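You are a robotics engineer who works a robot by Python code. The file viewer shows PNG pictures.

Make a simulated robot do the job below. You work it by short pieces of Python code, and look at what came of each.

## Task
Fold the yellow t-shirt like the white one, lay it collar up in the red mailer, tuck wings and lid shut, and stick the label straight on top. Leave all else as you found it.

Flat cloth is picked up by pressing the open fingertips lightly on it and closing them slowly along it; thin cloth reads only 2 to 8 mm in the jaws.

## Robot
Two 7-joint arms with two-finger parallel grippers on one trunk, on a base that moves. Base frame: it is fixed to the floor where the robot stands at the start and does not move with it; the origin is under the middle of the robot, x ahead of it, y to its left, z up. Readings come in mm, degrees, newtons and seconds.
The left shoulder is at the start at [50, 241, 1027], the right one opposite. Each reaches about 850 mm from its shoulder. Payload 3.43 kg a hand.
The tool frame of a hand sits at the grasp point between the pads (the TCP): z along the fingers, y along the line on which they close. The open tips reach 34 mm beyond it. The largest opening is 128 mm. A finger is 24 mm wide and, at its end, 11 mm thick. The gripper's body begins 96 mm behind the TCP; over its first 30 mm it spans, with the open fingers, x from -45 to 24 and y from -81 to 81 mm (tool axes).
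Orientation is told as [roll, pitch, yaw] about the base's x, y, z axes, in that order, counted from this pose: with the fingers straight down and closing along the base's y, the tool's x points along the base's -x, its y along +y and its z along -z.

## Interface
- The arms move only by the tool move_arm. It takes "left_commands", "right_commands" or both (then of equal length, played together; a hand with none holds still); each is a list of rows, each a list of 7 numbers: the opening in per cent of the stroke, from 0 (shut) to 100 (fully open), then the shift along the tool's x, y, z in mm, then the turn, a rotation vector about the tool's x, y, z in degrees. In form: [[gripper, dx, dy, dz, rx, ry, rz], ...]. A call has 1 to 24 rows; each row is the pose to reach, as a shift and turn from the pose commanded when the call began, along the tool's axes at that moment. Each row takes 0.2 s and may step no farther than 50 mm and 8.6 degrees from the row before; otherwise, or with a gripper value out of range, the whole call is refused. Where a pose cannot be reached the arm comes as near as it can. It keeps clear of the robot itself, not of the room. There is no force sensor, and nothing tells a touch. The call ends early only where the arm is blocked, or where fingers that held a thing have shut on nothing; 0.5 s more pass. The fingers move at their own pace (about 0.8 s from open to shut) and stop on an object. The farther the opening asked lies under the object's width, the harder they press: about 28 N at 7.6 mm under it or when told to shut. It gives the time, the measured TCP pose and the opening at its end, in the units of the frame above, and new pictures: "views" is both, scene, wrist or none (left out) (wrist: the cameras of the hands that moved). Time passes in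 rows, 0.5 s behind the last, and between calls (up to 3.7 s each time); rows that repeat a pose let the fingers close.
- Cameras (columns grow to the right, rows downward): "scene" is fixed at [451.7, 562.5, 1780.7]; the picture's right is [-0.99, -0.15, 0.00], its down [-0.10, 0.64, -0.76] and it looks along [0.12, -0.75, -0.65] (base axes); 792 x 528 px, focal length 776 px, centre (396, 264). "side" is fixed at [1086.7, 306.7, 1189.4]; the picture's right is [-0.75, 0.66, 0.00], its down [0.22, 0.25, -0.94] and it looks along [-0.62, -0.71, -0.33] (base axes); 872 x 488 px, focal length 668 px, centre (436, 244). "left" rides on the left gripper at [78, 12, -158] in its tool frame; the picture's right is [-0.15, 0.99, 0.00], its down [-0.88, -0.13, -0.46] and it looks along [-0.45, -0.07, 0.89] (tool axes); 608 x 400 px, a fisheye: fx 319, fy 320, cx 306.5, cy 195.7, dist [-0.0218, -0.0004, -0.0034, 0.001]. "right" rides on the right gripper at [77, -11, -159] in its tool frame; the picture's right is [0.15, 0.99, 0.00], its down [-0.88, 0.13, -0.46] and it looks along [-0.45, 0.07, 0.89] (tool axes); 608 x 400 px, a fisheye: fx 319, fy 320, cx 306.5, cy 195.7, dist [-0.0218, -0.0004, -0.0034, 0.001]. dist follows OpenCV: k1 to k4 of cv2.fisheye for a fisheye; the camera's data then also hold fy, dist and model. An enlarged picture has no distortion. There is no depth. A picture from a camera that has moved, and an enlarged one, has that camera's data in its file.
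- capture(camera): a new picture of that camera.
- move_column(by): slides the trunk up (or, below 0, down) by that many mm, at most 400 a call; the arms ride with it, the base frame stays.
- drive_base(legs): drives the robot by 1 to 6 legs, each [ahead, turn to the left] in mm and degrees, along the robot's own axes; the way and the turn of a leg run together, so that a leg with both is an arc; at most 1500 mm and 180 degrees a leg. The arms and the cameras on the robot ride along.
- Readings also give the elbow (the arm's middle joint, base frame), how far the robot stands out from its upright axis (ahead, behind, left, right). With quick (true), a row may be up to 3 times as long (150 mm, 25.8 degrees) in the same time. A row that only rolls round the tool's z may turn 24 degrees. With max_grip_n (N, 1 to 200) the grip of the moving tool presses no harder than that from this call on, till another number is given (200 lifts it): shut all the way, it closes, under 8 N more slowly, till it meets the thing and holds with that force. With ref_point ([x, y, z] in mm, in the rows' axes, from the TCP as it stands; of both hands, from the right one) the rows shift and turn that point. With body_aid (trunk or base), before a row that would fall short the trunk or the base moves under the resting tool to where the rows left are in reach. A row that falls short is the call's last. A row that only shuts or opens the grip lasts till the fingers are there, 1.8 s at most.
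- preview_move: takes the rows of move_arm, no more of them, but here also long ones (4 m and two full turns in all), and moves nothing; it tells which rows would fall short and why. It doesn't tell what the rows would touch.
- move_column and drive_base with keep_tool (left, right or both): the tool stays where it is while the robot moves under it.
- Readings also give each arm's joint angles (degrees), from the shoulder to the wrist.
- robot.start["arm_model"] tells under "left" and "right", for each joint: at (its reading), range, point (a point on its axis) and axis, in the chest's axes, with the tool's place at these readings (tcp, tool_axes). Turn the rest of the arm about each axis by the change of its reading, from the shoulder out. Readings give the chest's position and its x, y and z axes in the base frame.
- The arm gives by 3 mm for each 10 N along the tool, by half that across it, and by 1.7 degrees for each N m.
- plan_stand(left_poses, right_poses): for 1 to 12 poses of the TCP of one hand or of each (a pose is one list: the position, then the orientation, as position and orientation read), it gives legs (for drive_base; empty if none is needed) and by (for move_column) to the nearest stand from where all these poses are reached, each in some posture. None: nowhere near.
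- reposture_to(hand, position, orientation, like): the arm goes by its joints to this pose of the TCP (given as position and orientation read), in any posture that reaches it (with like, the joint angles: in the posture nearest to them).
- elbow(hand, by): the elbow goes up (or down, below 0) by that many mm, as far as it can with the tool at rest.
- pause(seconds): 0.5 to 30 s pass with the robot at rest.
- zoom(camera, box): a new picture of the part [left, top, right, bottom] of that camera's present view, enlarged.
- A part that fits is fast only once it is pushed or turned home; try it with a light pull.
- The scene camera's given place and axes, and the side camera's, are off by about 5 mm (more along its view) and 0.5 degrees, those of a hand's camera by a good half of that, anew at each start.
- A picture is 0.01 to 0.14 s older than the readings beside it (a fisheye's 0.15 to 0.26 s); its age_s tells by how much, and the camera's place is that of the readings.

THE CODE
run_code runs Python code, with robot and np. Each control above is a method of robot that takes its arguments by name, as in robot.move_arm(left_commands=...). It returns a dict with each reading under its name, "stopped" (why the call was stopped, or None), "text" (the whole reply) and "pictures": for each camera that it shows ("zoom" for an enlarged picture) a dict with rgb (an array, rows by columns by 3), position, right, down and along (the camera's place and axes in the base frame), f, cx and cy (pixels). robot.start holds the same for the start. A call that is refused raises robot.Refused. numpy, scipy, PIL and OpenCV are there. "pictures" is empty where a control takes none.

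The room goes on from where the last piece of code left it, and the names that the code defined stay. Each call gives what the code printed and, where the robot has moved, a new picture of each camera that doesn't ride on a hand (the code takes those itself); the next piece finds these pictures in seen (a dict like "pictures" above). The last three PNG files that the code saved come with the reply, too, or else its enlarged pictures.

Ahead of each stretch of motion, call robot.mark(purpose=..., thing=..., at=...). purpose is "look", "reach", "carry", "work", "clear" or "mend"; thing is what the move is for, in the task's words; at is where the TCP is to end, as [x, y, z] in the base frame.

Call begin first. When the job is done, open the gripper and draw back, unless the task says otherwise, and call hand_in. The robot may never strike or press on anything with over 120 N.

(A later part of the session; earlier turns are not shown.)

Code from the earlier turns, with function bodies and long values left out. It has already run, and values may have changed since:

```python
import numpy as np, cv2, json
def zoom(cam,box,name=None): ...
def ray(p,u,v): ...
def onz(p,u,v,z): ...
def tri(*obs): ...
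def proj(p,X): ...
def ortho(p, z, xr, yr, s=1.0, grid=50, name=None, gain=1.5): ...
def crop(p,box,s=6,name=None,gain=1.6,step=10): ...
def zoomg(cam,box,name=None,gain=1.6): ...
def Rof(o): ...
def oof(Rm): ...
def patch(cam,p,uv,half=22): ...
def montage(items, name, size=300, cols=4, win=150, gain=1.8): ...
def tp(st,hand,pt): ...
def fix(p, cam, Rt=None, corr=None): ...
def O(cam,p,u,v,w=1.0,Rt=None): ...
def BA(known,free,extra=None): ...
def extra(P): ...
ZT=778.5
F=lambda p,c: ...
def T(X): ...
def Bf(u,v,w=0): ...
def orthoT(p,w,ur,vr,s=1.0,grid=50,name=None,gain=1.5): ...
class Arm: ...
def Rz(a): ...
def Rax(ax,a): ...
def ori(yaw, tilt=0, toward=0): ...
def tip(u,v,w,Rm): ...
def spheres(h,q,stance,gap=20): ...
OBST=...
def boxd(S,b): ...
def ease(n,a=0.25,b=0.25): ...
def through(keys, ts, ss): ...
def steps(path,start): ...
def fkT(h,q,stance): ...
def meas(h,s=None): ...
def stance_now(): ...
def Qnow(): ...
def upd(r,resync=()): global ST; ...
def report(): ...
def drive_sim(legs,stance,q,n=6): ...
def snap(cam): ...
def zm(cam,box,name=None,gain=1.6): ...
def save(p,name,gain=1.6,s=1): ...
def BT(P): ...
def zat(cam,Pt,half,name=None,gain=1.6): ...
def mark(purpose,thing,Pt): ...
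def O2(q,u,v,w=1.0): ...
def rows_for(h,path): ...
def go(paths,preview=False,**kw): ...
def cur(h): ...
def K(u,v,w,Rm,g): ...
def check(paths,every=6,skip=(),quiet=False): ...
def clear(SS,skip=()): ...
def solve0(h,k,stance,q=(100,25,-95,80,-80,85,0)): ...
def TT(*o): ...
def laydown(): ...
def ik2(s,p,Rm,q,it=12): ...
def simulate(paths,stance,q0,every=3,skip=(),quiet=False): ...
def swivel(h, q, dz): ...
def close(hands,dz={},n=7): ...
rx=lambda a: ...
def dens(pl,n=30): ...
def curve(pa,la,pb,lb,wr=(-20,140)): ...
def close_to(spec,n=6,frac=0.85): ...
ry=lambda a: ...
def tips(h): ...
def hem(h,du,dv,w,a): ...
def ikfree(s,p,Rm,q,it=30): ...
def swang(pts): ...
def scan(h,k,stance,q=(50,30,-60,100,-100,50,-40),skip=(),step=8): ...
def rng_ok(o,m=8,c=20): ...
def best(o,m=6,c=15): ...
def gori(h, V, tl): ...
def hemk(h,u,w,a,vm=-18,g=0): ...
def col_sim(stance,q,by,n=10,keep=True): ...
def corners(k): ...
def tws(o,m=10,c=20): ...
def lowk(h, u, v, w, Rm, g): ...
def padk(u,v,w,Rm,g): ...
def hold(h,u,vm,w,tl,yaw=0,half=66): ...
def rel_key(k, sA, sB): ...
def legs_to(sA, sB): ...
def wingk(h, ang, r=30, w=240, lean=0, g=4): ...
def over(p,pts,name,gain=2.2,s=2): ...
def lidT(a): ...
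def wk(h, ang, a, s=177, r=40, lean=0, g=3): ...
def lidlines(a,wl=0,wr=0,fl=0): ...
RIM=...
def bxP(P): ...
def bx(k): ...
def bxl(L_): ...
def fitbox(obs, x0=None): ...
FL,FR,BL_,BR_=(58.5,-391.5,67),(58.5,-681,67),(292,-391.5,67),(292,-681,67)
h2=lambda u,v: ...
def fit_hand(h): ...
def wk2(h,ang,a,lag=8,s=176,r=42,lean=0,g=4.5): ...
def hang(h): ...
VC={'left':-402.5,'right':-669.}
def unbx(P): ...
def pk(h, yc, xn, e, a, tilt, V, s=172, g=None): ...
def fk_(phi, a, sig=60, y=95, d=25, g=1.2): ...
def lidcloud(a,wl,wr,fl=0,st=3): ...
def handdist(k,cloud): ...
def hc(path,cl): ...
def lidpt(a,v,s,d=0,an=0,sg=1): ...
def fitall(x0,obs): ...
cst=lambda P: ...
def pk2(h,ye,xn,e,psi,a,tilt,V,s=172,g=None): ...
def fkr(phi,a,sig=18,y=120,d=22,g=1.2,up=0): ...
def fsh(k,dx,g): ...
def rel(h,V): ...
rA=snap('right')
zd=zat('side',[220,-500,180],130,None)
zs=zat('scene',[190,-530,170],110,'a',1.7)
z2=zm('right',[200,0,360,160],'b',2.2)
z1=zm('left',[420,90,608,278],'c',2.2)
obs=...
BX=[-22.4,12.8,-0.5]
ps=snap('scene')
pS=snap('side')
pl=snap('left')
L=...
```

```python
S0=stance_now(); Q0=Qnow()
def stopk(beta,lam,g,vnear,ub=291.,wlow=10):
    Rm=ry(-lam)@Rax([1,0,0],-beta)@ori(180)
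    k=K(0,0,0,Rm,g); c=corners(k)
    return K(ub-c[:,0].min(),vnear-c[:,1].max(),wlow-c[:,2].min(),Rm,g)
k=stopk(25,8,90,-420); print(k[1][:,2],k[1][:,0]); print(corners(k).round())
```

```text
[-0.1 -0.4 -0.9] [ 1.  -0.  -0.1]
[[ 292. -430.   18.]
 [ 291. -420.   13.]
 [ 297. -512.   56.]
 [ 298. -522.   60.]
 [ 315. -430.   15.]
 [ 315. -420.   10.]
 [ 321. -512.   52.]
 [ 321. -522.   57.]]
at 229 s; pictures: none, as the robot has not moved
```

```python
def stopk(beta,lam,g,vnear,ub=291.,wlow=10):
    Rm=Rax([1,0,0],-beta)@ry(-lam)@ori(180)
    k=K(0,0,0,Rm,g); c=corners(k)
    return K(ub-c[:,0].min(),vnear-c[:,1].max(),wlow-c[:,2].min(),Rm,g)
OBST['box']=([36,-672,0],[292,-380,67])
BXs=list(BX); BX=[-1,8,-0.3]
cl=lidcloud(12,92,89,0); 
cl['back']=np.array([bxP([290.5,v,w]) for v in np.arange(-681,-391,3) for w in np.arange(2,67,3)])
for beta,g in((20,110),(22,100),(25,90),(30,75)):
  for lam in(0,5,8,12):
    for vn in(-420,-440):
        k=stopk(beta,lam,g,vn)
        p=through([cur('left'),k],[0,1],np.linspace(0.1,1,10))
        q,w,e=simulate({'left':p},S0,Q0,skip=('box',),quiet=True)
        print(beta,g,lam,vn,'e',round(e,1),np.round(q['left']).astype(int),w,'lid',np.round(handdist(k,cl['lid'])),'back',np.round(handdist(k,cl['back'])),'far',corners(k)[3].round())
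BX=BXs
```

```text
20 110 0 -420 e 0.0 [ 72  -3 -82  34 -99  62  64] (62, 'l.body-box') lid [ -0.  -1.   4. -15.  59.] back [ -1.  -1.  19.  65. 123.] far [ 291. -544.   55.]
20 110 0 -440 e 0.0 [ 73 -13 -80  16 -96  61  55] (62, 'l.body-box') lid [ -0.  -1.   3. -16.  59.] back [ -1.  -1.  19.  61. 123.] far [ 291. -564.   55.]
20 110 5 -420 e 0.0 [ 73 -11 -79  14 -91  65  48] (65, 'l.body-box') lid [ 1.  4. 11. -5. 73.] back [ -1.   3.  22.  67. 127.] far [ 291. -544.   57.]
20 110 5 -440 e 12.9 [ 73 -14 -76  10 -94  64  48] (64, 'l.body-box') lid [ 1.  4. 10. -6. 73.] back [ -0.   3.  22.  63. 127.] far [ 291. -564.   57.]
20 110 8 -420 e 12.1 [ 74 -15 -77   4 -88  68  41] (64, 'l.body-box') lid [ 1.  6. 16.  2. 81.] back [ -1.   5.  25.  69. 129.] far [ 291. -544.   58.]
20 110 8 -440 e 21.7 [ 73 -14 -73   9 -94  65  45] (66, 'l.body-box') lid [ 1.  6. 15.  1. 81.] back [ -0.   5.  24.  65. 129.] far [ 291. -564.   58.]
20 110 12 -420 e 21.1 [ 74 -12 -72   9 -90  69  42] (68, 'l.body-box') lid [ 1. 10. 22. 11. 92.] back [ -0.   7.  28.  71. 133.] far [ 291. -544.   60.]
20 110 12 -440 e 34.1 [ 74 -14 -69   8 -94  68  42] (67, 'l.body-box') lid [ 1. 10. 21. 10. 92.] back [ -0.   8.  28.  67. 133.] far [ 291. -564.   60.]
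22 100 0 -420 e 0.0 [ 71   1 -82  41 -99  60  66] (60, 'l.body-box') lid [ -1.  -1.   4. -14.  59.] back [ -1.  -1.  19.  65. 120.] far [ 291. -533.   56.]
22 100 0 -440 e 0.0 [ 72  -6 -81  30 -98  60  61] (59, 'l.body-box') lid [ -0.  -1.   3. -16.  58.] back [ -1.  -1.  17.  58. 120.] far [ 291. -553.   56.]
22 100 5 -420 e 0.0 [ 72  -3 -79  29 -92  63  55] (62, 'l.body-box') lid [ 0.  4. 11. -5. 73.] back [ -1.   3.  22.  67. 124.] far [ 291. -533.   58.]
22 100 5 -440 e 3.8 [ 73 -14 -76   9 -91  63  45] (61, 'l.body-box') lid [ 0.  4. 10. -6. 72.] back [ -0.   3.  20.  60. 124.] far [ 291. -553.   58.]
22 100 8 -420 e 0.0 [ 73 -11 -77  10 -87  66  42] (65, 'l.body-box') lid [ 1.  6. 16.  2. 82.] back [ -1.   5.  24.  68. 127.] far [ 291. -533.   59.]
22 100 8 -440 e 13.1 [ 73 -13 -74   9 -90  65  43] (63, 'l.body-box') lid [ 1.  7. 14.  1. 81.] back [ -0.   5.  23.  62. 127.] far [ 291. -553.   59.]
22 100 12 -420 e 12.9 [ 73 -11 -74   9 -87  68  39] (67, 'l.body-box') lid [ 1. 10. 22. 11. 92.] back [ -0.   7.  28.  70. 130.] far [ 291. -533.   60.]
22 100 12 -440 e 32.5 [ 74 -14 -76   6 -85  70  39] (62, 'l.body-box') lid [ 1. 10. 20. 10. 91.] back [ -0.   8.  27.  64. 130.] far [ 291. -553.   60.]
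25 90 0 -420 e 0.0 [  69    6  -82   48 -100   57   68] (57, 'l.body-box') lid [ -1.  -1.   5. -14.  60.] back [ -1.  -1.  18.  64. 118.] far [ 291. -522.   57.]
25 90 0 -440 e 0.0 [ 70   1 -81  40 -99  57  65] (54, 'l.body-box') lid [ -0.  -1.   3. -15.  58.] back [ -1.  -1.  15.  56. 116.] far [ 291. -542.   57.]
25 90 5 -420 e 0.0 [ 70   3 -79  38 -93  61  58] (60, 'l.body-box') lid [ 0.  4. 12. -4. 74.] back [ -1.   3.  21.  66. 121.] far [ 291. -522.   59.]
25 90 5 -440 e 0.0 [ 71  -5 -78  26 -91  61  52] (57, 'l.body-box') lid [ 0.  4. 10. -6. 72.] back [ -0.   3.  18.  58. 120.] far [ 291. -542.   59.]
25 90 8 -420 e 0.0 [ 71  -1 -77  30 -89  63  51] (62, 'l.body-box') lid [ 0.  7. 16.  2. 82.] back [ -1.   5.  23.  68. 124.] far [ 291. -522.   60.]
25 90 8 -440 e 2.2 [ 73 -11 -75  11 -87  64  41] (59, 'l.body-box') lid [ 1.  6. 14.  1. 80.] back [ -0.   5.  21.  59. 123.] far [ 291. -542.   60.]
25 90 12 -420 e 2.7 [ 73  -9 -74   9 -84  68  37] (65, 'l.body-box') lid [ 1. 10. 22. 11. 93.] back [ -1.   7.  27.  70. 128.] far [ 291. -522.   62.]
25 90 12 -440 e 22.2 [ 72  -8 -75  16 -85  67  41] (57, 'l.body-box') lid [ 1. 10. 20. 10. 91.] back [ -0.   8.  25.  61. 127.] far [ 291. -542.   62.]
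30 75 0 -420 e 0.0 [  67   12  -81   57 -101   53   69] (55, 'l.body-box') lid [ -1.  -1.  10. -13.  61.] back [ -1.  -1.  18.  64. 115.] far [ 291. -504.   58.]
30 75 0 -440 e 0.0 [  67    8  -80   50 -100   53   67] (47, 'l.body-box') lid [ -1.  -1.   3. -15.  59.] back [ -1.  -1.  11.  54. 109.] far [ 291. -524.   58.]
30 75 5 -420 e 0.0 [ 67  10 -78  49 -93  56  59] (58, 'l.body-box') lid [ 0.  4. 15. -4. 75.] back [ -0.   3.  20.  66. 118.] far [ 291. -504.   60.]
30 75 5 -440 e 0.0 [ 68   5 -77  41 -92  56  56] (50, 'l.body-box') lid [ 0.  4. 10. -5. 73.] back [ -0.   3.  14.  56. 114.] far [ 291. -524.   60.]
30 75 8 -420 e 0.0 [ 68   8 -77  42 -89  59  53] (60, 'l.body-box') lid [ 0.  7. 18.  3. 83.] back [ -1.   5.  23.  67. 121.] far [ 291. -504.   61.]
30 75 8 -440 e 0.0 [ 69   2 -76  33 -88  59  49] (53, 'l.body-box') lid [ 0.  7. 14.  0. 81.] back [ -0.   5.  18.  57. 116.] far [ 291. -524.   61.]
30 75 12 -420 e 0.0 [ 69   3 -74  31 -84  63  44] (63, 'l.body-box') lid [ 0. 10. 23. 12. 94.] back [ -1.   7.  26.  69. 124.] far [ 291. -504.   63.]
30 75 12 -440 e 0.1 [ 71  -8 -72  11 -82  64  34] (56, 'l.body-box') lid [ 1. 10. 20. 10. 91.] back [ -0.   8.  22.  59. 120.] far [ 291. -524.   63.]
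at 229 s; pictures: none, as the robot has not moved
```

```python
def withBX(b,f):
    global BX
    o=BX; BX=list(b)
    try: return f()
    finally: BX=o
B0=[-22.4,12.8,-0.5]; B1=[-7,12.8,-0.3]
kc=cur('right')
# grip offset along the flap as it is now
def fk2(phi,a,b,sig=15): return withBX(b,lambda:fkr(phi,a,sig,y=126.1,d=20.9))
print('now',kc[0],fk2(2,7,B0)[0])
def foldk(phi):
    a=np.interp(phi,[2,22,60],[7,14,16]); t=np.clip((phi-22)/38,0,1); t=t*t*(3-2*t)
    return fk2(phi,a,np.array(B0)*(1-t)+np.array(B1)*t)
kS=stopk(28,7,85,-418,ub=285,wlow=7); print(corners(kS).round())
kS0=(kS[0]-60*kS[1][:,2]+[5,0,0],kS[1],85)
pL=through([cur('left'),kS0,kS],[0,0.72,1],ease(9))
pR1=[foldk(f) for f in 2+20*ease(9,0.3,0.2)]
pR2=[foldk(f) for f in 22+82*ease(17,0.15,0.2)]
q,w,e=check({'left':pL,'right':pR1},every=2,skip=('box',))
q2,w,e=simulate({'left':[kS]*17,'right':pR2},S0,q,1,skip=('box',))
print([withBX(B0,lambda:hc([k],lidcloud(a,92,89,0)))[0] for k,a in zip(pL,7+7*ease(9,0.3,0.2))])
print(withBX(B1,lambda:hc([kS],lidcloud(16,92,89,90))))
print(withBX(B1,lambda:{n:np.round(handdist(pR2[-1],c)) for n,c in lidcloud(16,92,89,104).items()}))
r=go({'left':pL,'right':pR1+pR2},True)
```

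```text
now [ 232.7 -529.8  344.9] [ 232.5 -529.8  344.9]
[[ 285. -428.   15.]
 [ 285. -418.   10.]
 [ 285. -503.   55.]
 [ 285. -512.   60.]
 [ 309. -429.   12.]
 [ 309. -419.    7.]
 [ 309. -504.   52.]
 [ 309. -514.   57.]]
left 9 max step [35.8  6.1]
right 9 max step [7.5 3.8]
0  l e0/0 q[ 83  36 -78  86 -92  78  50] el[239  66 411] r e0/0 q[103  22 -90  56 -69  90 -84] el[-104 -598  508] [(120, 'r.upper-wall'), (150, 'l.finger-disp')]
2  l e0/0 q[ 79  28 -78  75 -92  73  55] el[236  21 390] r e0/0 q[103  30 -89  69 -70  83 -80] el[-137 -626  502] [(92, 'r.upper-wall'), (99, 'l.finger-disp')]
4  l e0/0 q[ 75  19 -78  62 -91  67  60] el[224 -22 363] r e0/0 q[102  39 -88  83 -74  74 -77] el[-176 -650  491] [(68, 'r.upper-wall'), (73, 'l.finger-disp')]
6  l e0/0 q[ 70  11 -78  49 -90  62  59] el[204 -61 339] r e0/0 q[100  47 -87  94 -78  65 -75] el[-214 -667  478] [(51, 'r.upper-wall'), (77, 'l.finger-disp')]
8  l e0/0 q[ 68   6 -78  43 -91  59  56] el[191 -80 328] r e0/0 q[ 98  51 -87 100 -81  60 -75] el[-237 -674  470] [(44, 'r.upper-wall'), (56, 'l.body-box')]
worst (44, 'r.upper-wall') ik err 0.0
0  l e0/0 q[ 68   6 -78  43 -91  59  56] el[191 -80 328] r e0/0 q[ 98  53 -87 102 -82  57 -74] el[-245 -676  467] [(42, 'r.upper-wall'), (56, 'l.body-box')]
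1  l e0/0 q[ 68   6 -78  43 -91  59  56] el[191 -80 328] r e0/0 q[ 96  56 -87 106 -85  52 -74] el[-261 -679  459] [(39, 'r.upper-wall'), (56, 'l.body-box')]
2  l e0/0 q[ 68   6 -78  43 -91  59  56] el[191 -80 328] r e0/0 q[ 93  60 -87 111 -89  45 -73] el[-280 -682  450] [(36, 'r.upper-wall'), (56, 'l.body-box')]
3  l e0/0 q[ 68   6 -78  43 -91  59  56] el[191 -80 328] r e0/0 q[ 90  63 -88 114 -95  37 -72] el[-297 -683  441] [(35, 'r.upper-wall'), (56, 'l.body-box')]
4  l e0/0 q[ 68   6 -78  43 -91  59  56] el[191 -80 328] r e0/0 q[  87   65  -89  117 -101   29  -71] el[-310 -683  432] [(35, 'r.upper-wall'), (56, 'l.body-box')]
5  l e0/0 q[ 68   6 -78  43 -91  59  56] el[191 -80 328] r e0/0 q[  83   67  -89  118 -110   21  -67] el[-321 -682  422] [(36, 'r.upper-wall'), (56, 'l.body-box')]
6  l e0/0 q[ 68   6 -78  43 -91  59  56] el[191 -80 328] r e0/0 q[  75   68  -86  119 -125   14  -58] el[-330 -680  407] [(38, 'r.upper-wall'), (56, 'l.body-box')]
7  l e0/0 q[ 68   6 -78  43 -91  59  56] el[191 -80 328] r e0/0 q[  61   68  -74  119 -142    9  -49] el[-340 -675  379] [(43, 'r.upper-wall'), (56, 'l.body-box')]
8  l e0/0 q[ 68   6 -78  43 -91  59  56] el[191 -80 328] r e0/0 q[  44   66  -59  118 -154    5  -45] el[-348 -665  343] [(53, 'r.upper-wall'), (56, 'l.body-box')]
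9  l e0/0 q[ 68   6 -78  43 -91  59  56] el[191 -80 328] r e0/0 q[  30   62  -47  116 -161    0  -47] el[-355 -649  307] [(56, 'l.body-box'), (69, 'r.upper-wall')]
10  l e0/0 q[ 68   6 -78  43 -91  59  56] el[191 -80 328] r e0/0 q[  22   57  -41  113 -161   -5  -54] el[-357 -632  277] [(56, 'l.body-box'), (80, 'l.body-disp')]
11  l e0/0 q[ 68   6 -78  43 -91  59  56] el[191 -80 328] r e0/0 q[  17   52  -37  109 -163  -12  -57] el[-356 -615  252] [(56, 'l.body-box'), (80, 'l.body-disp')]
12  l e0/0 q[ 68   6 -78  43 -91  59  56] el[191 -80 328] r e0/0 q[  15   48  -36  104 -163  -19  -62] el[-350 -601  234] [(56, 'l.body-box'), (80, 'l.body-disp')]
13  l e0/0 q[ 68   6 -78  43 -91  59  56] el[191 -80 328] r e0/0 q[  15   44  -36   99 -164  -27  -66] el[-341 -589  219] [(56, 'l.body-box'), (65, 'r.body-box')]
14  l e0/0 q[ 68   6 -78  43 -91  59  56] el[191 -80 328] r e0/0 q[  15   41  -37   94 -164  -34  -69] el[-330 -580  209] [(52, 'r.body-box'), (56, 'l.body-box')]
15  l e0/0 q[ 68   6 -78  43 -91  59  56] el[191 -80 328] r e0/0 q[  16   39  -37   91 -164  -39  -71] el[-321 -575  204] [(44, 'r.body-box'), (56, 'l.body-box')]
16  l e0/0 q[ 68   6 -78  43 -91  59  56] el[191 -80 328] r e0/0 q[  17   38  -37   89 -164  -41  -71] el[-317 -572  201] [(41, 'r.body-box'), (56, 'l.body-box')]
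worst (35, 'r.upper-wall') ik err 0.1
[(np.float64(43.8), 'wingl'), (np.float64(31.3), 'wingl'), (np.float64(28.8), 'lid'), (np.float64(29.6), 'lid'), (np.float64(35.8), 'lid'), (np.float64(26.5), 'lid'), (np.float64(24.9), 'lid'), (np.float64(17.1), 'lid'), (np.float64(15.7), 'lid')]
[(np.float64(0.4), 'lid')]
{'lid': array([ 13.,  48.,  89., 110., 179.]), 'flap': array([ -2.,  -2.,  38.,  74., 134.]), 'wingl': array([117., 126., 144., 156., 161.]), 'wingr': array([114., 108., 108.,  81., 170.])}
preview: every row is in reach
at 229 s; pictures: scene, side
```

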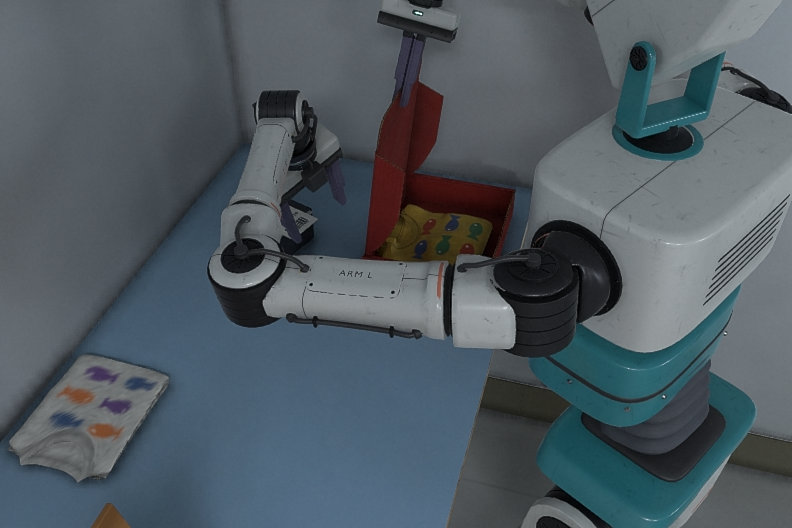

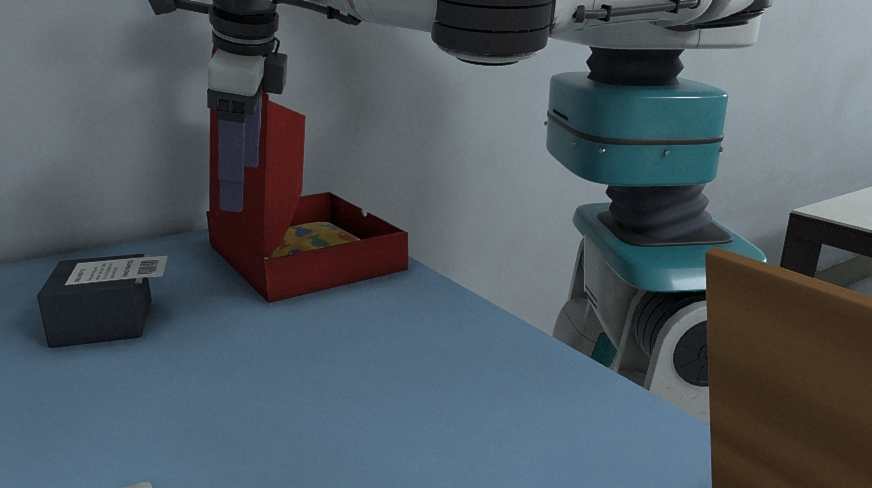

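```python
mark('work','front flap of the red mailer',pR1[-1][0])
r=go({'left':pL,'right':pR1})
BX=list(B0)
pS=snap('side'); pl=snap('left'); ps=snap('scene')
L=bxl(RIM)+bxl(lidlines(14,92,89,22))
over(pS,L,'a',1.5,2); over(pl,L,'b',1.8,2); over(ps,L,'c',1.5,2)
```

```text
EXTRA ["left joints allow a turn about the tool's z of: [220.0, -110.0]", "right joints allow a turn about the tool's z of: [250.0, -90.0]"]
t 231.6 stopped None stance [-231.1 -137.5  -29.3  438.4]
left tip [ 297.1 -465.1   32.7] meas-cmd [ 0.2  0.8 -0.7] rot [ 0.1 -0.2 -0.2] gap 85.0 q [ 69   7 -80  43 -89  58  56] el [192. -79. 330.]
right tip [ 201.  -520.1  303.5] meas-cmd [-0.3  0.6 -0. ] rot [0.  0.5 0. ] gap 2.4 q [100  51 -89 100 -80  59 -75] el [-237. -674.  474.]
at 232 s; pictures: scene, side, a.png, b.png, c.png
```

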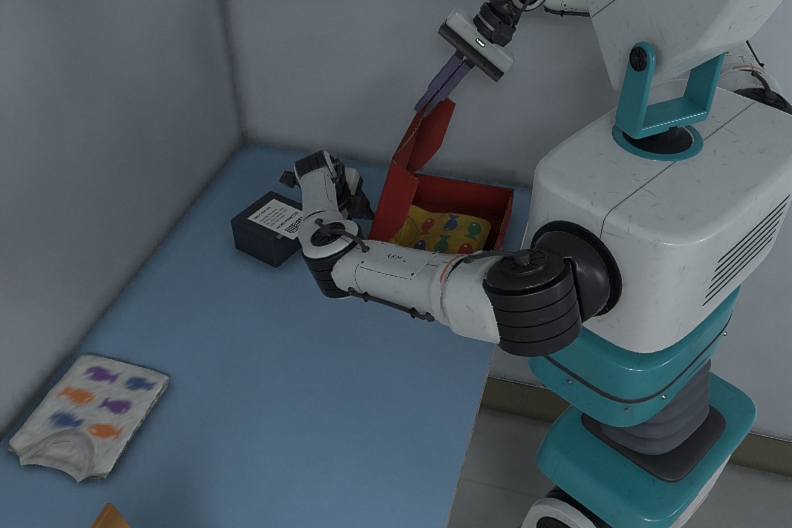

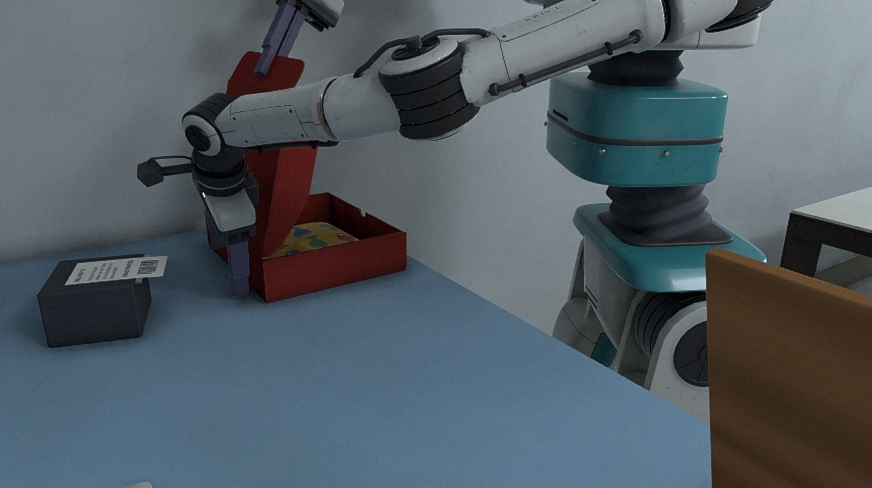

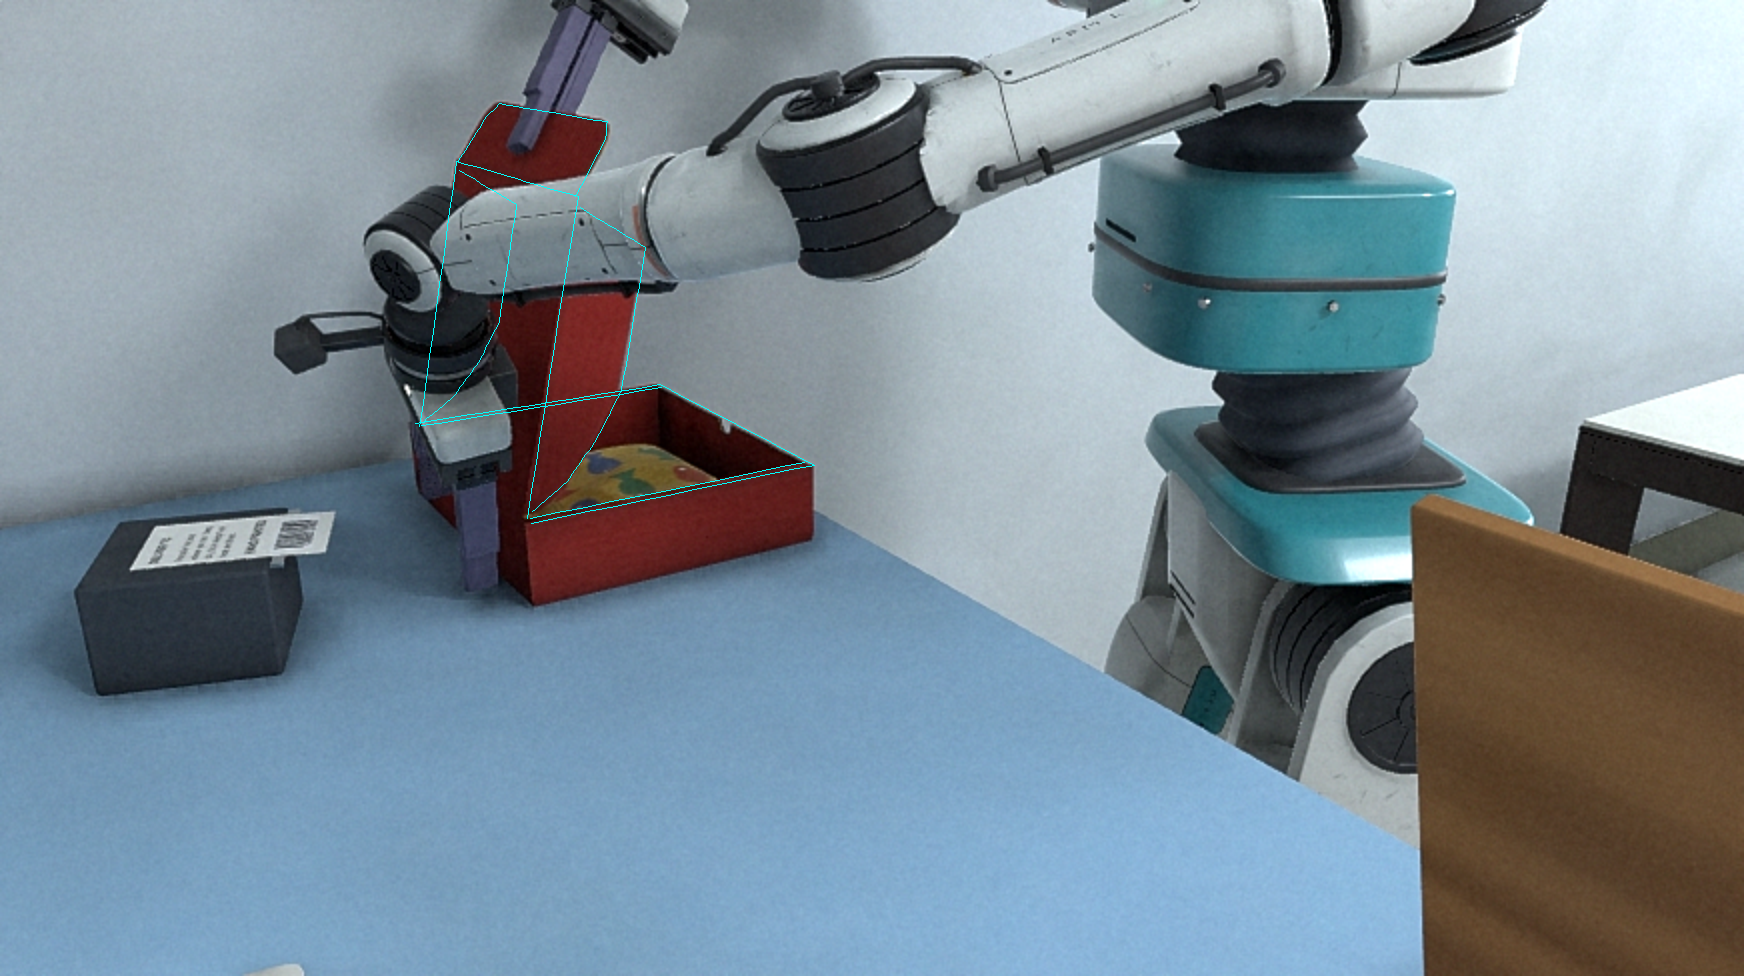

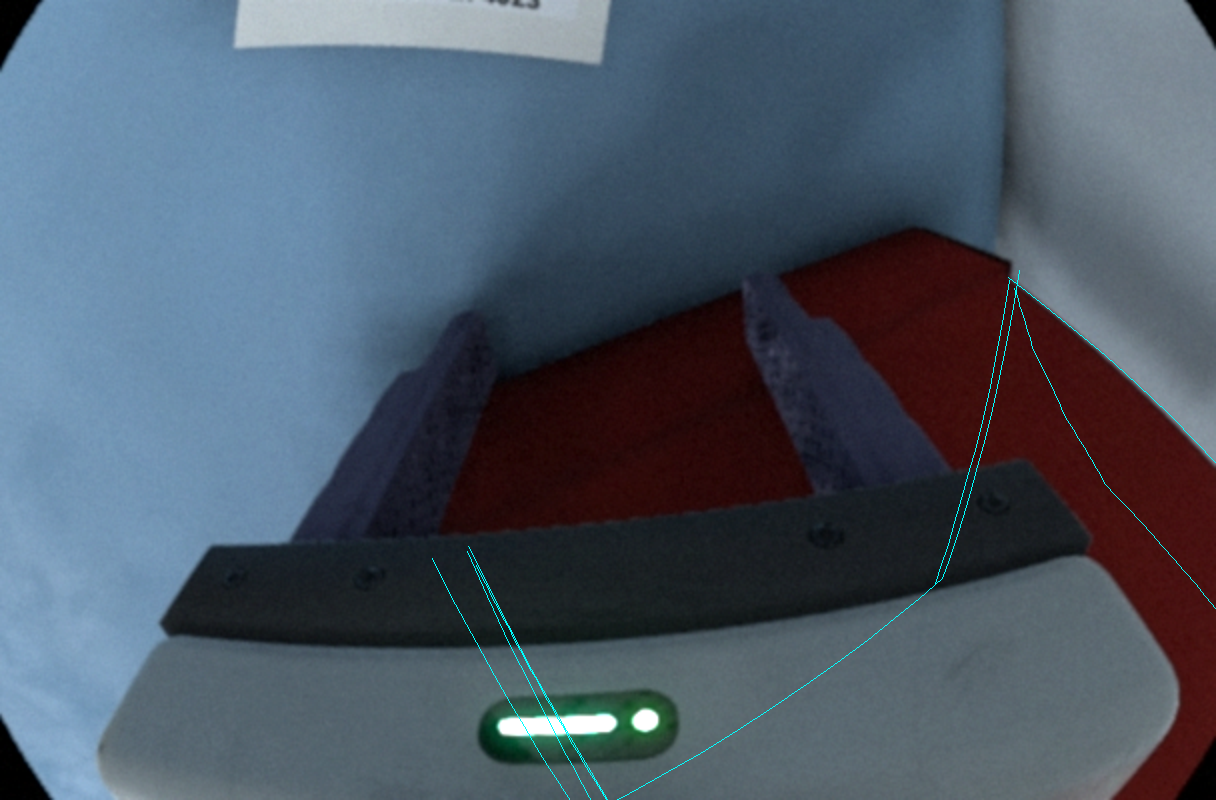

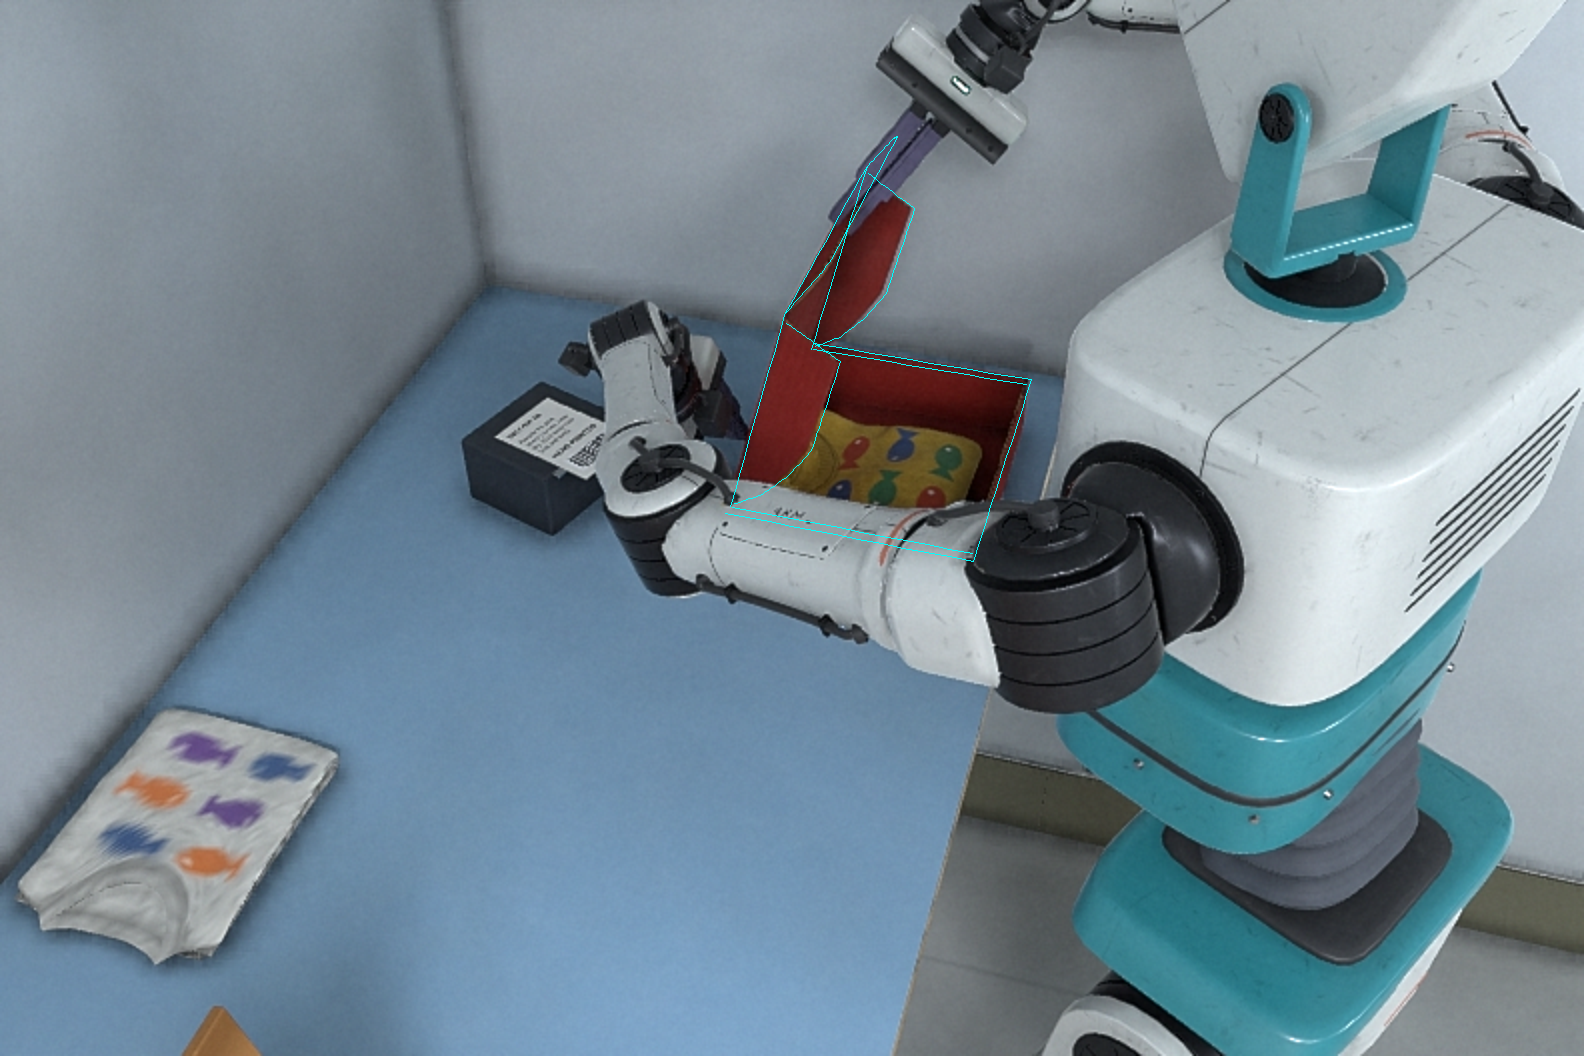

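```python
LAB2=pl
def foldk(phi):
    a=np.interp(phi,[2,22,60],[7,14,17]); t=np.clip((phi-22)/38,0,1); t=t*t*(3-2*t)
    return fk2(phi,a,np.array(B0)*(1-t)+np.array(B1)*t)
pR2=[foldk(f) for f in 22+82*ease(17,0.15,0.2)]
print(steps(pR2,cur('right')))
r=go({'right':pR2},True)
if 'every row' in r['text']:
    mark('work','front flap of the red mailer',pR2[-1][0])
    r=go({'right':pR2})
    BX=list(B1)
    pS=snap('side'); pr=snap('right'); ps=snap('scene')
    L=bxl(RIM)+bxl(lidlines(17,92,89,104))
    over(pS,L,'a',1.5,2); over(pr,L,'b',1.8,2); over(ps,L,'c',1.5,2)
```

```text
(np.float64(6.139552449030008), np.float64(6.032989424384962))
preview: every row is in reach
EXTRA ["right joints allow a turn about the tool's z of: [270.0, -100.0]"]
t 235.4 stopped None stance [-231.4 -137.4  -29.3  437.5]
left tip [ 296.9 -465.3   33. ] meas-cmd [-0.1  0.7 -0.4] rot [-0.  -0.2 -0.2] gap 85.0 q [ 69   7 -80  44 -89  58  56] el [192. -79. 328.]
right tip [ 197.8 -519.2  276. ] meas-cmd [-1.8  1.2  3. ] rot [-0.  -0.5  0.2] gap 2.4 q [  23   43  -50   89 -148  -46  -82] el [-312. -600.  226.]
at 235 s; pictures: scene, side, a.png, b.png, c.png
```

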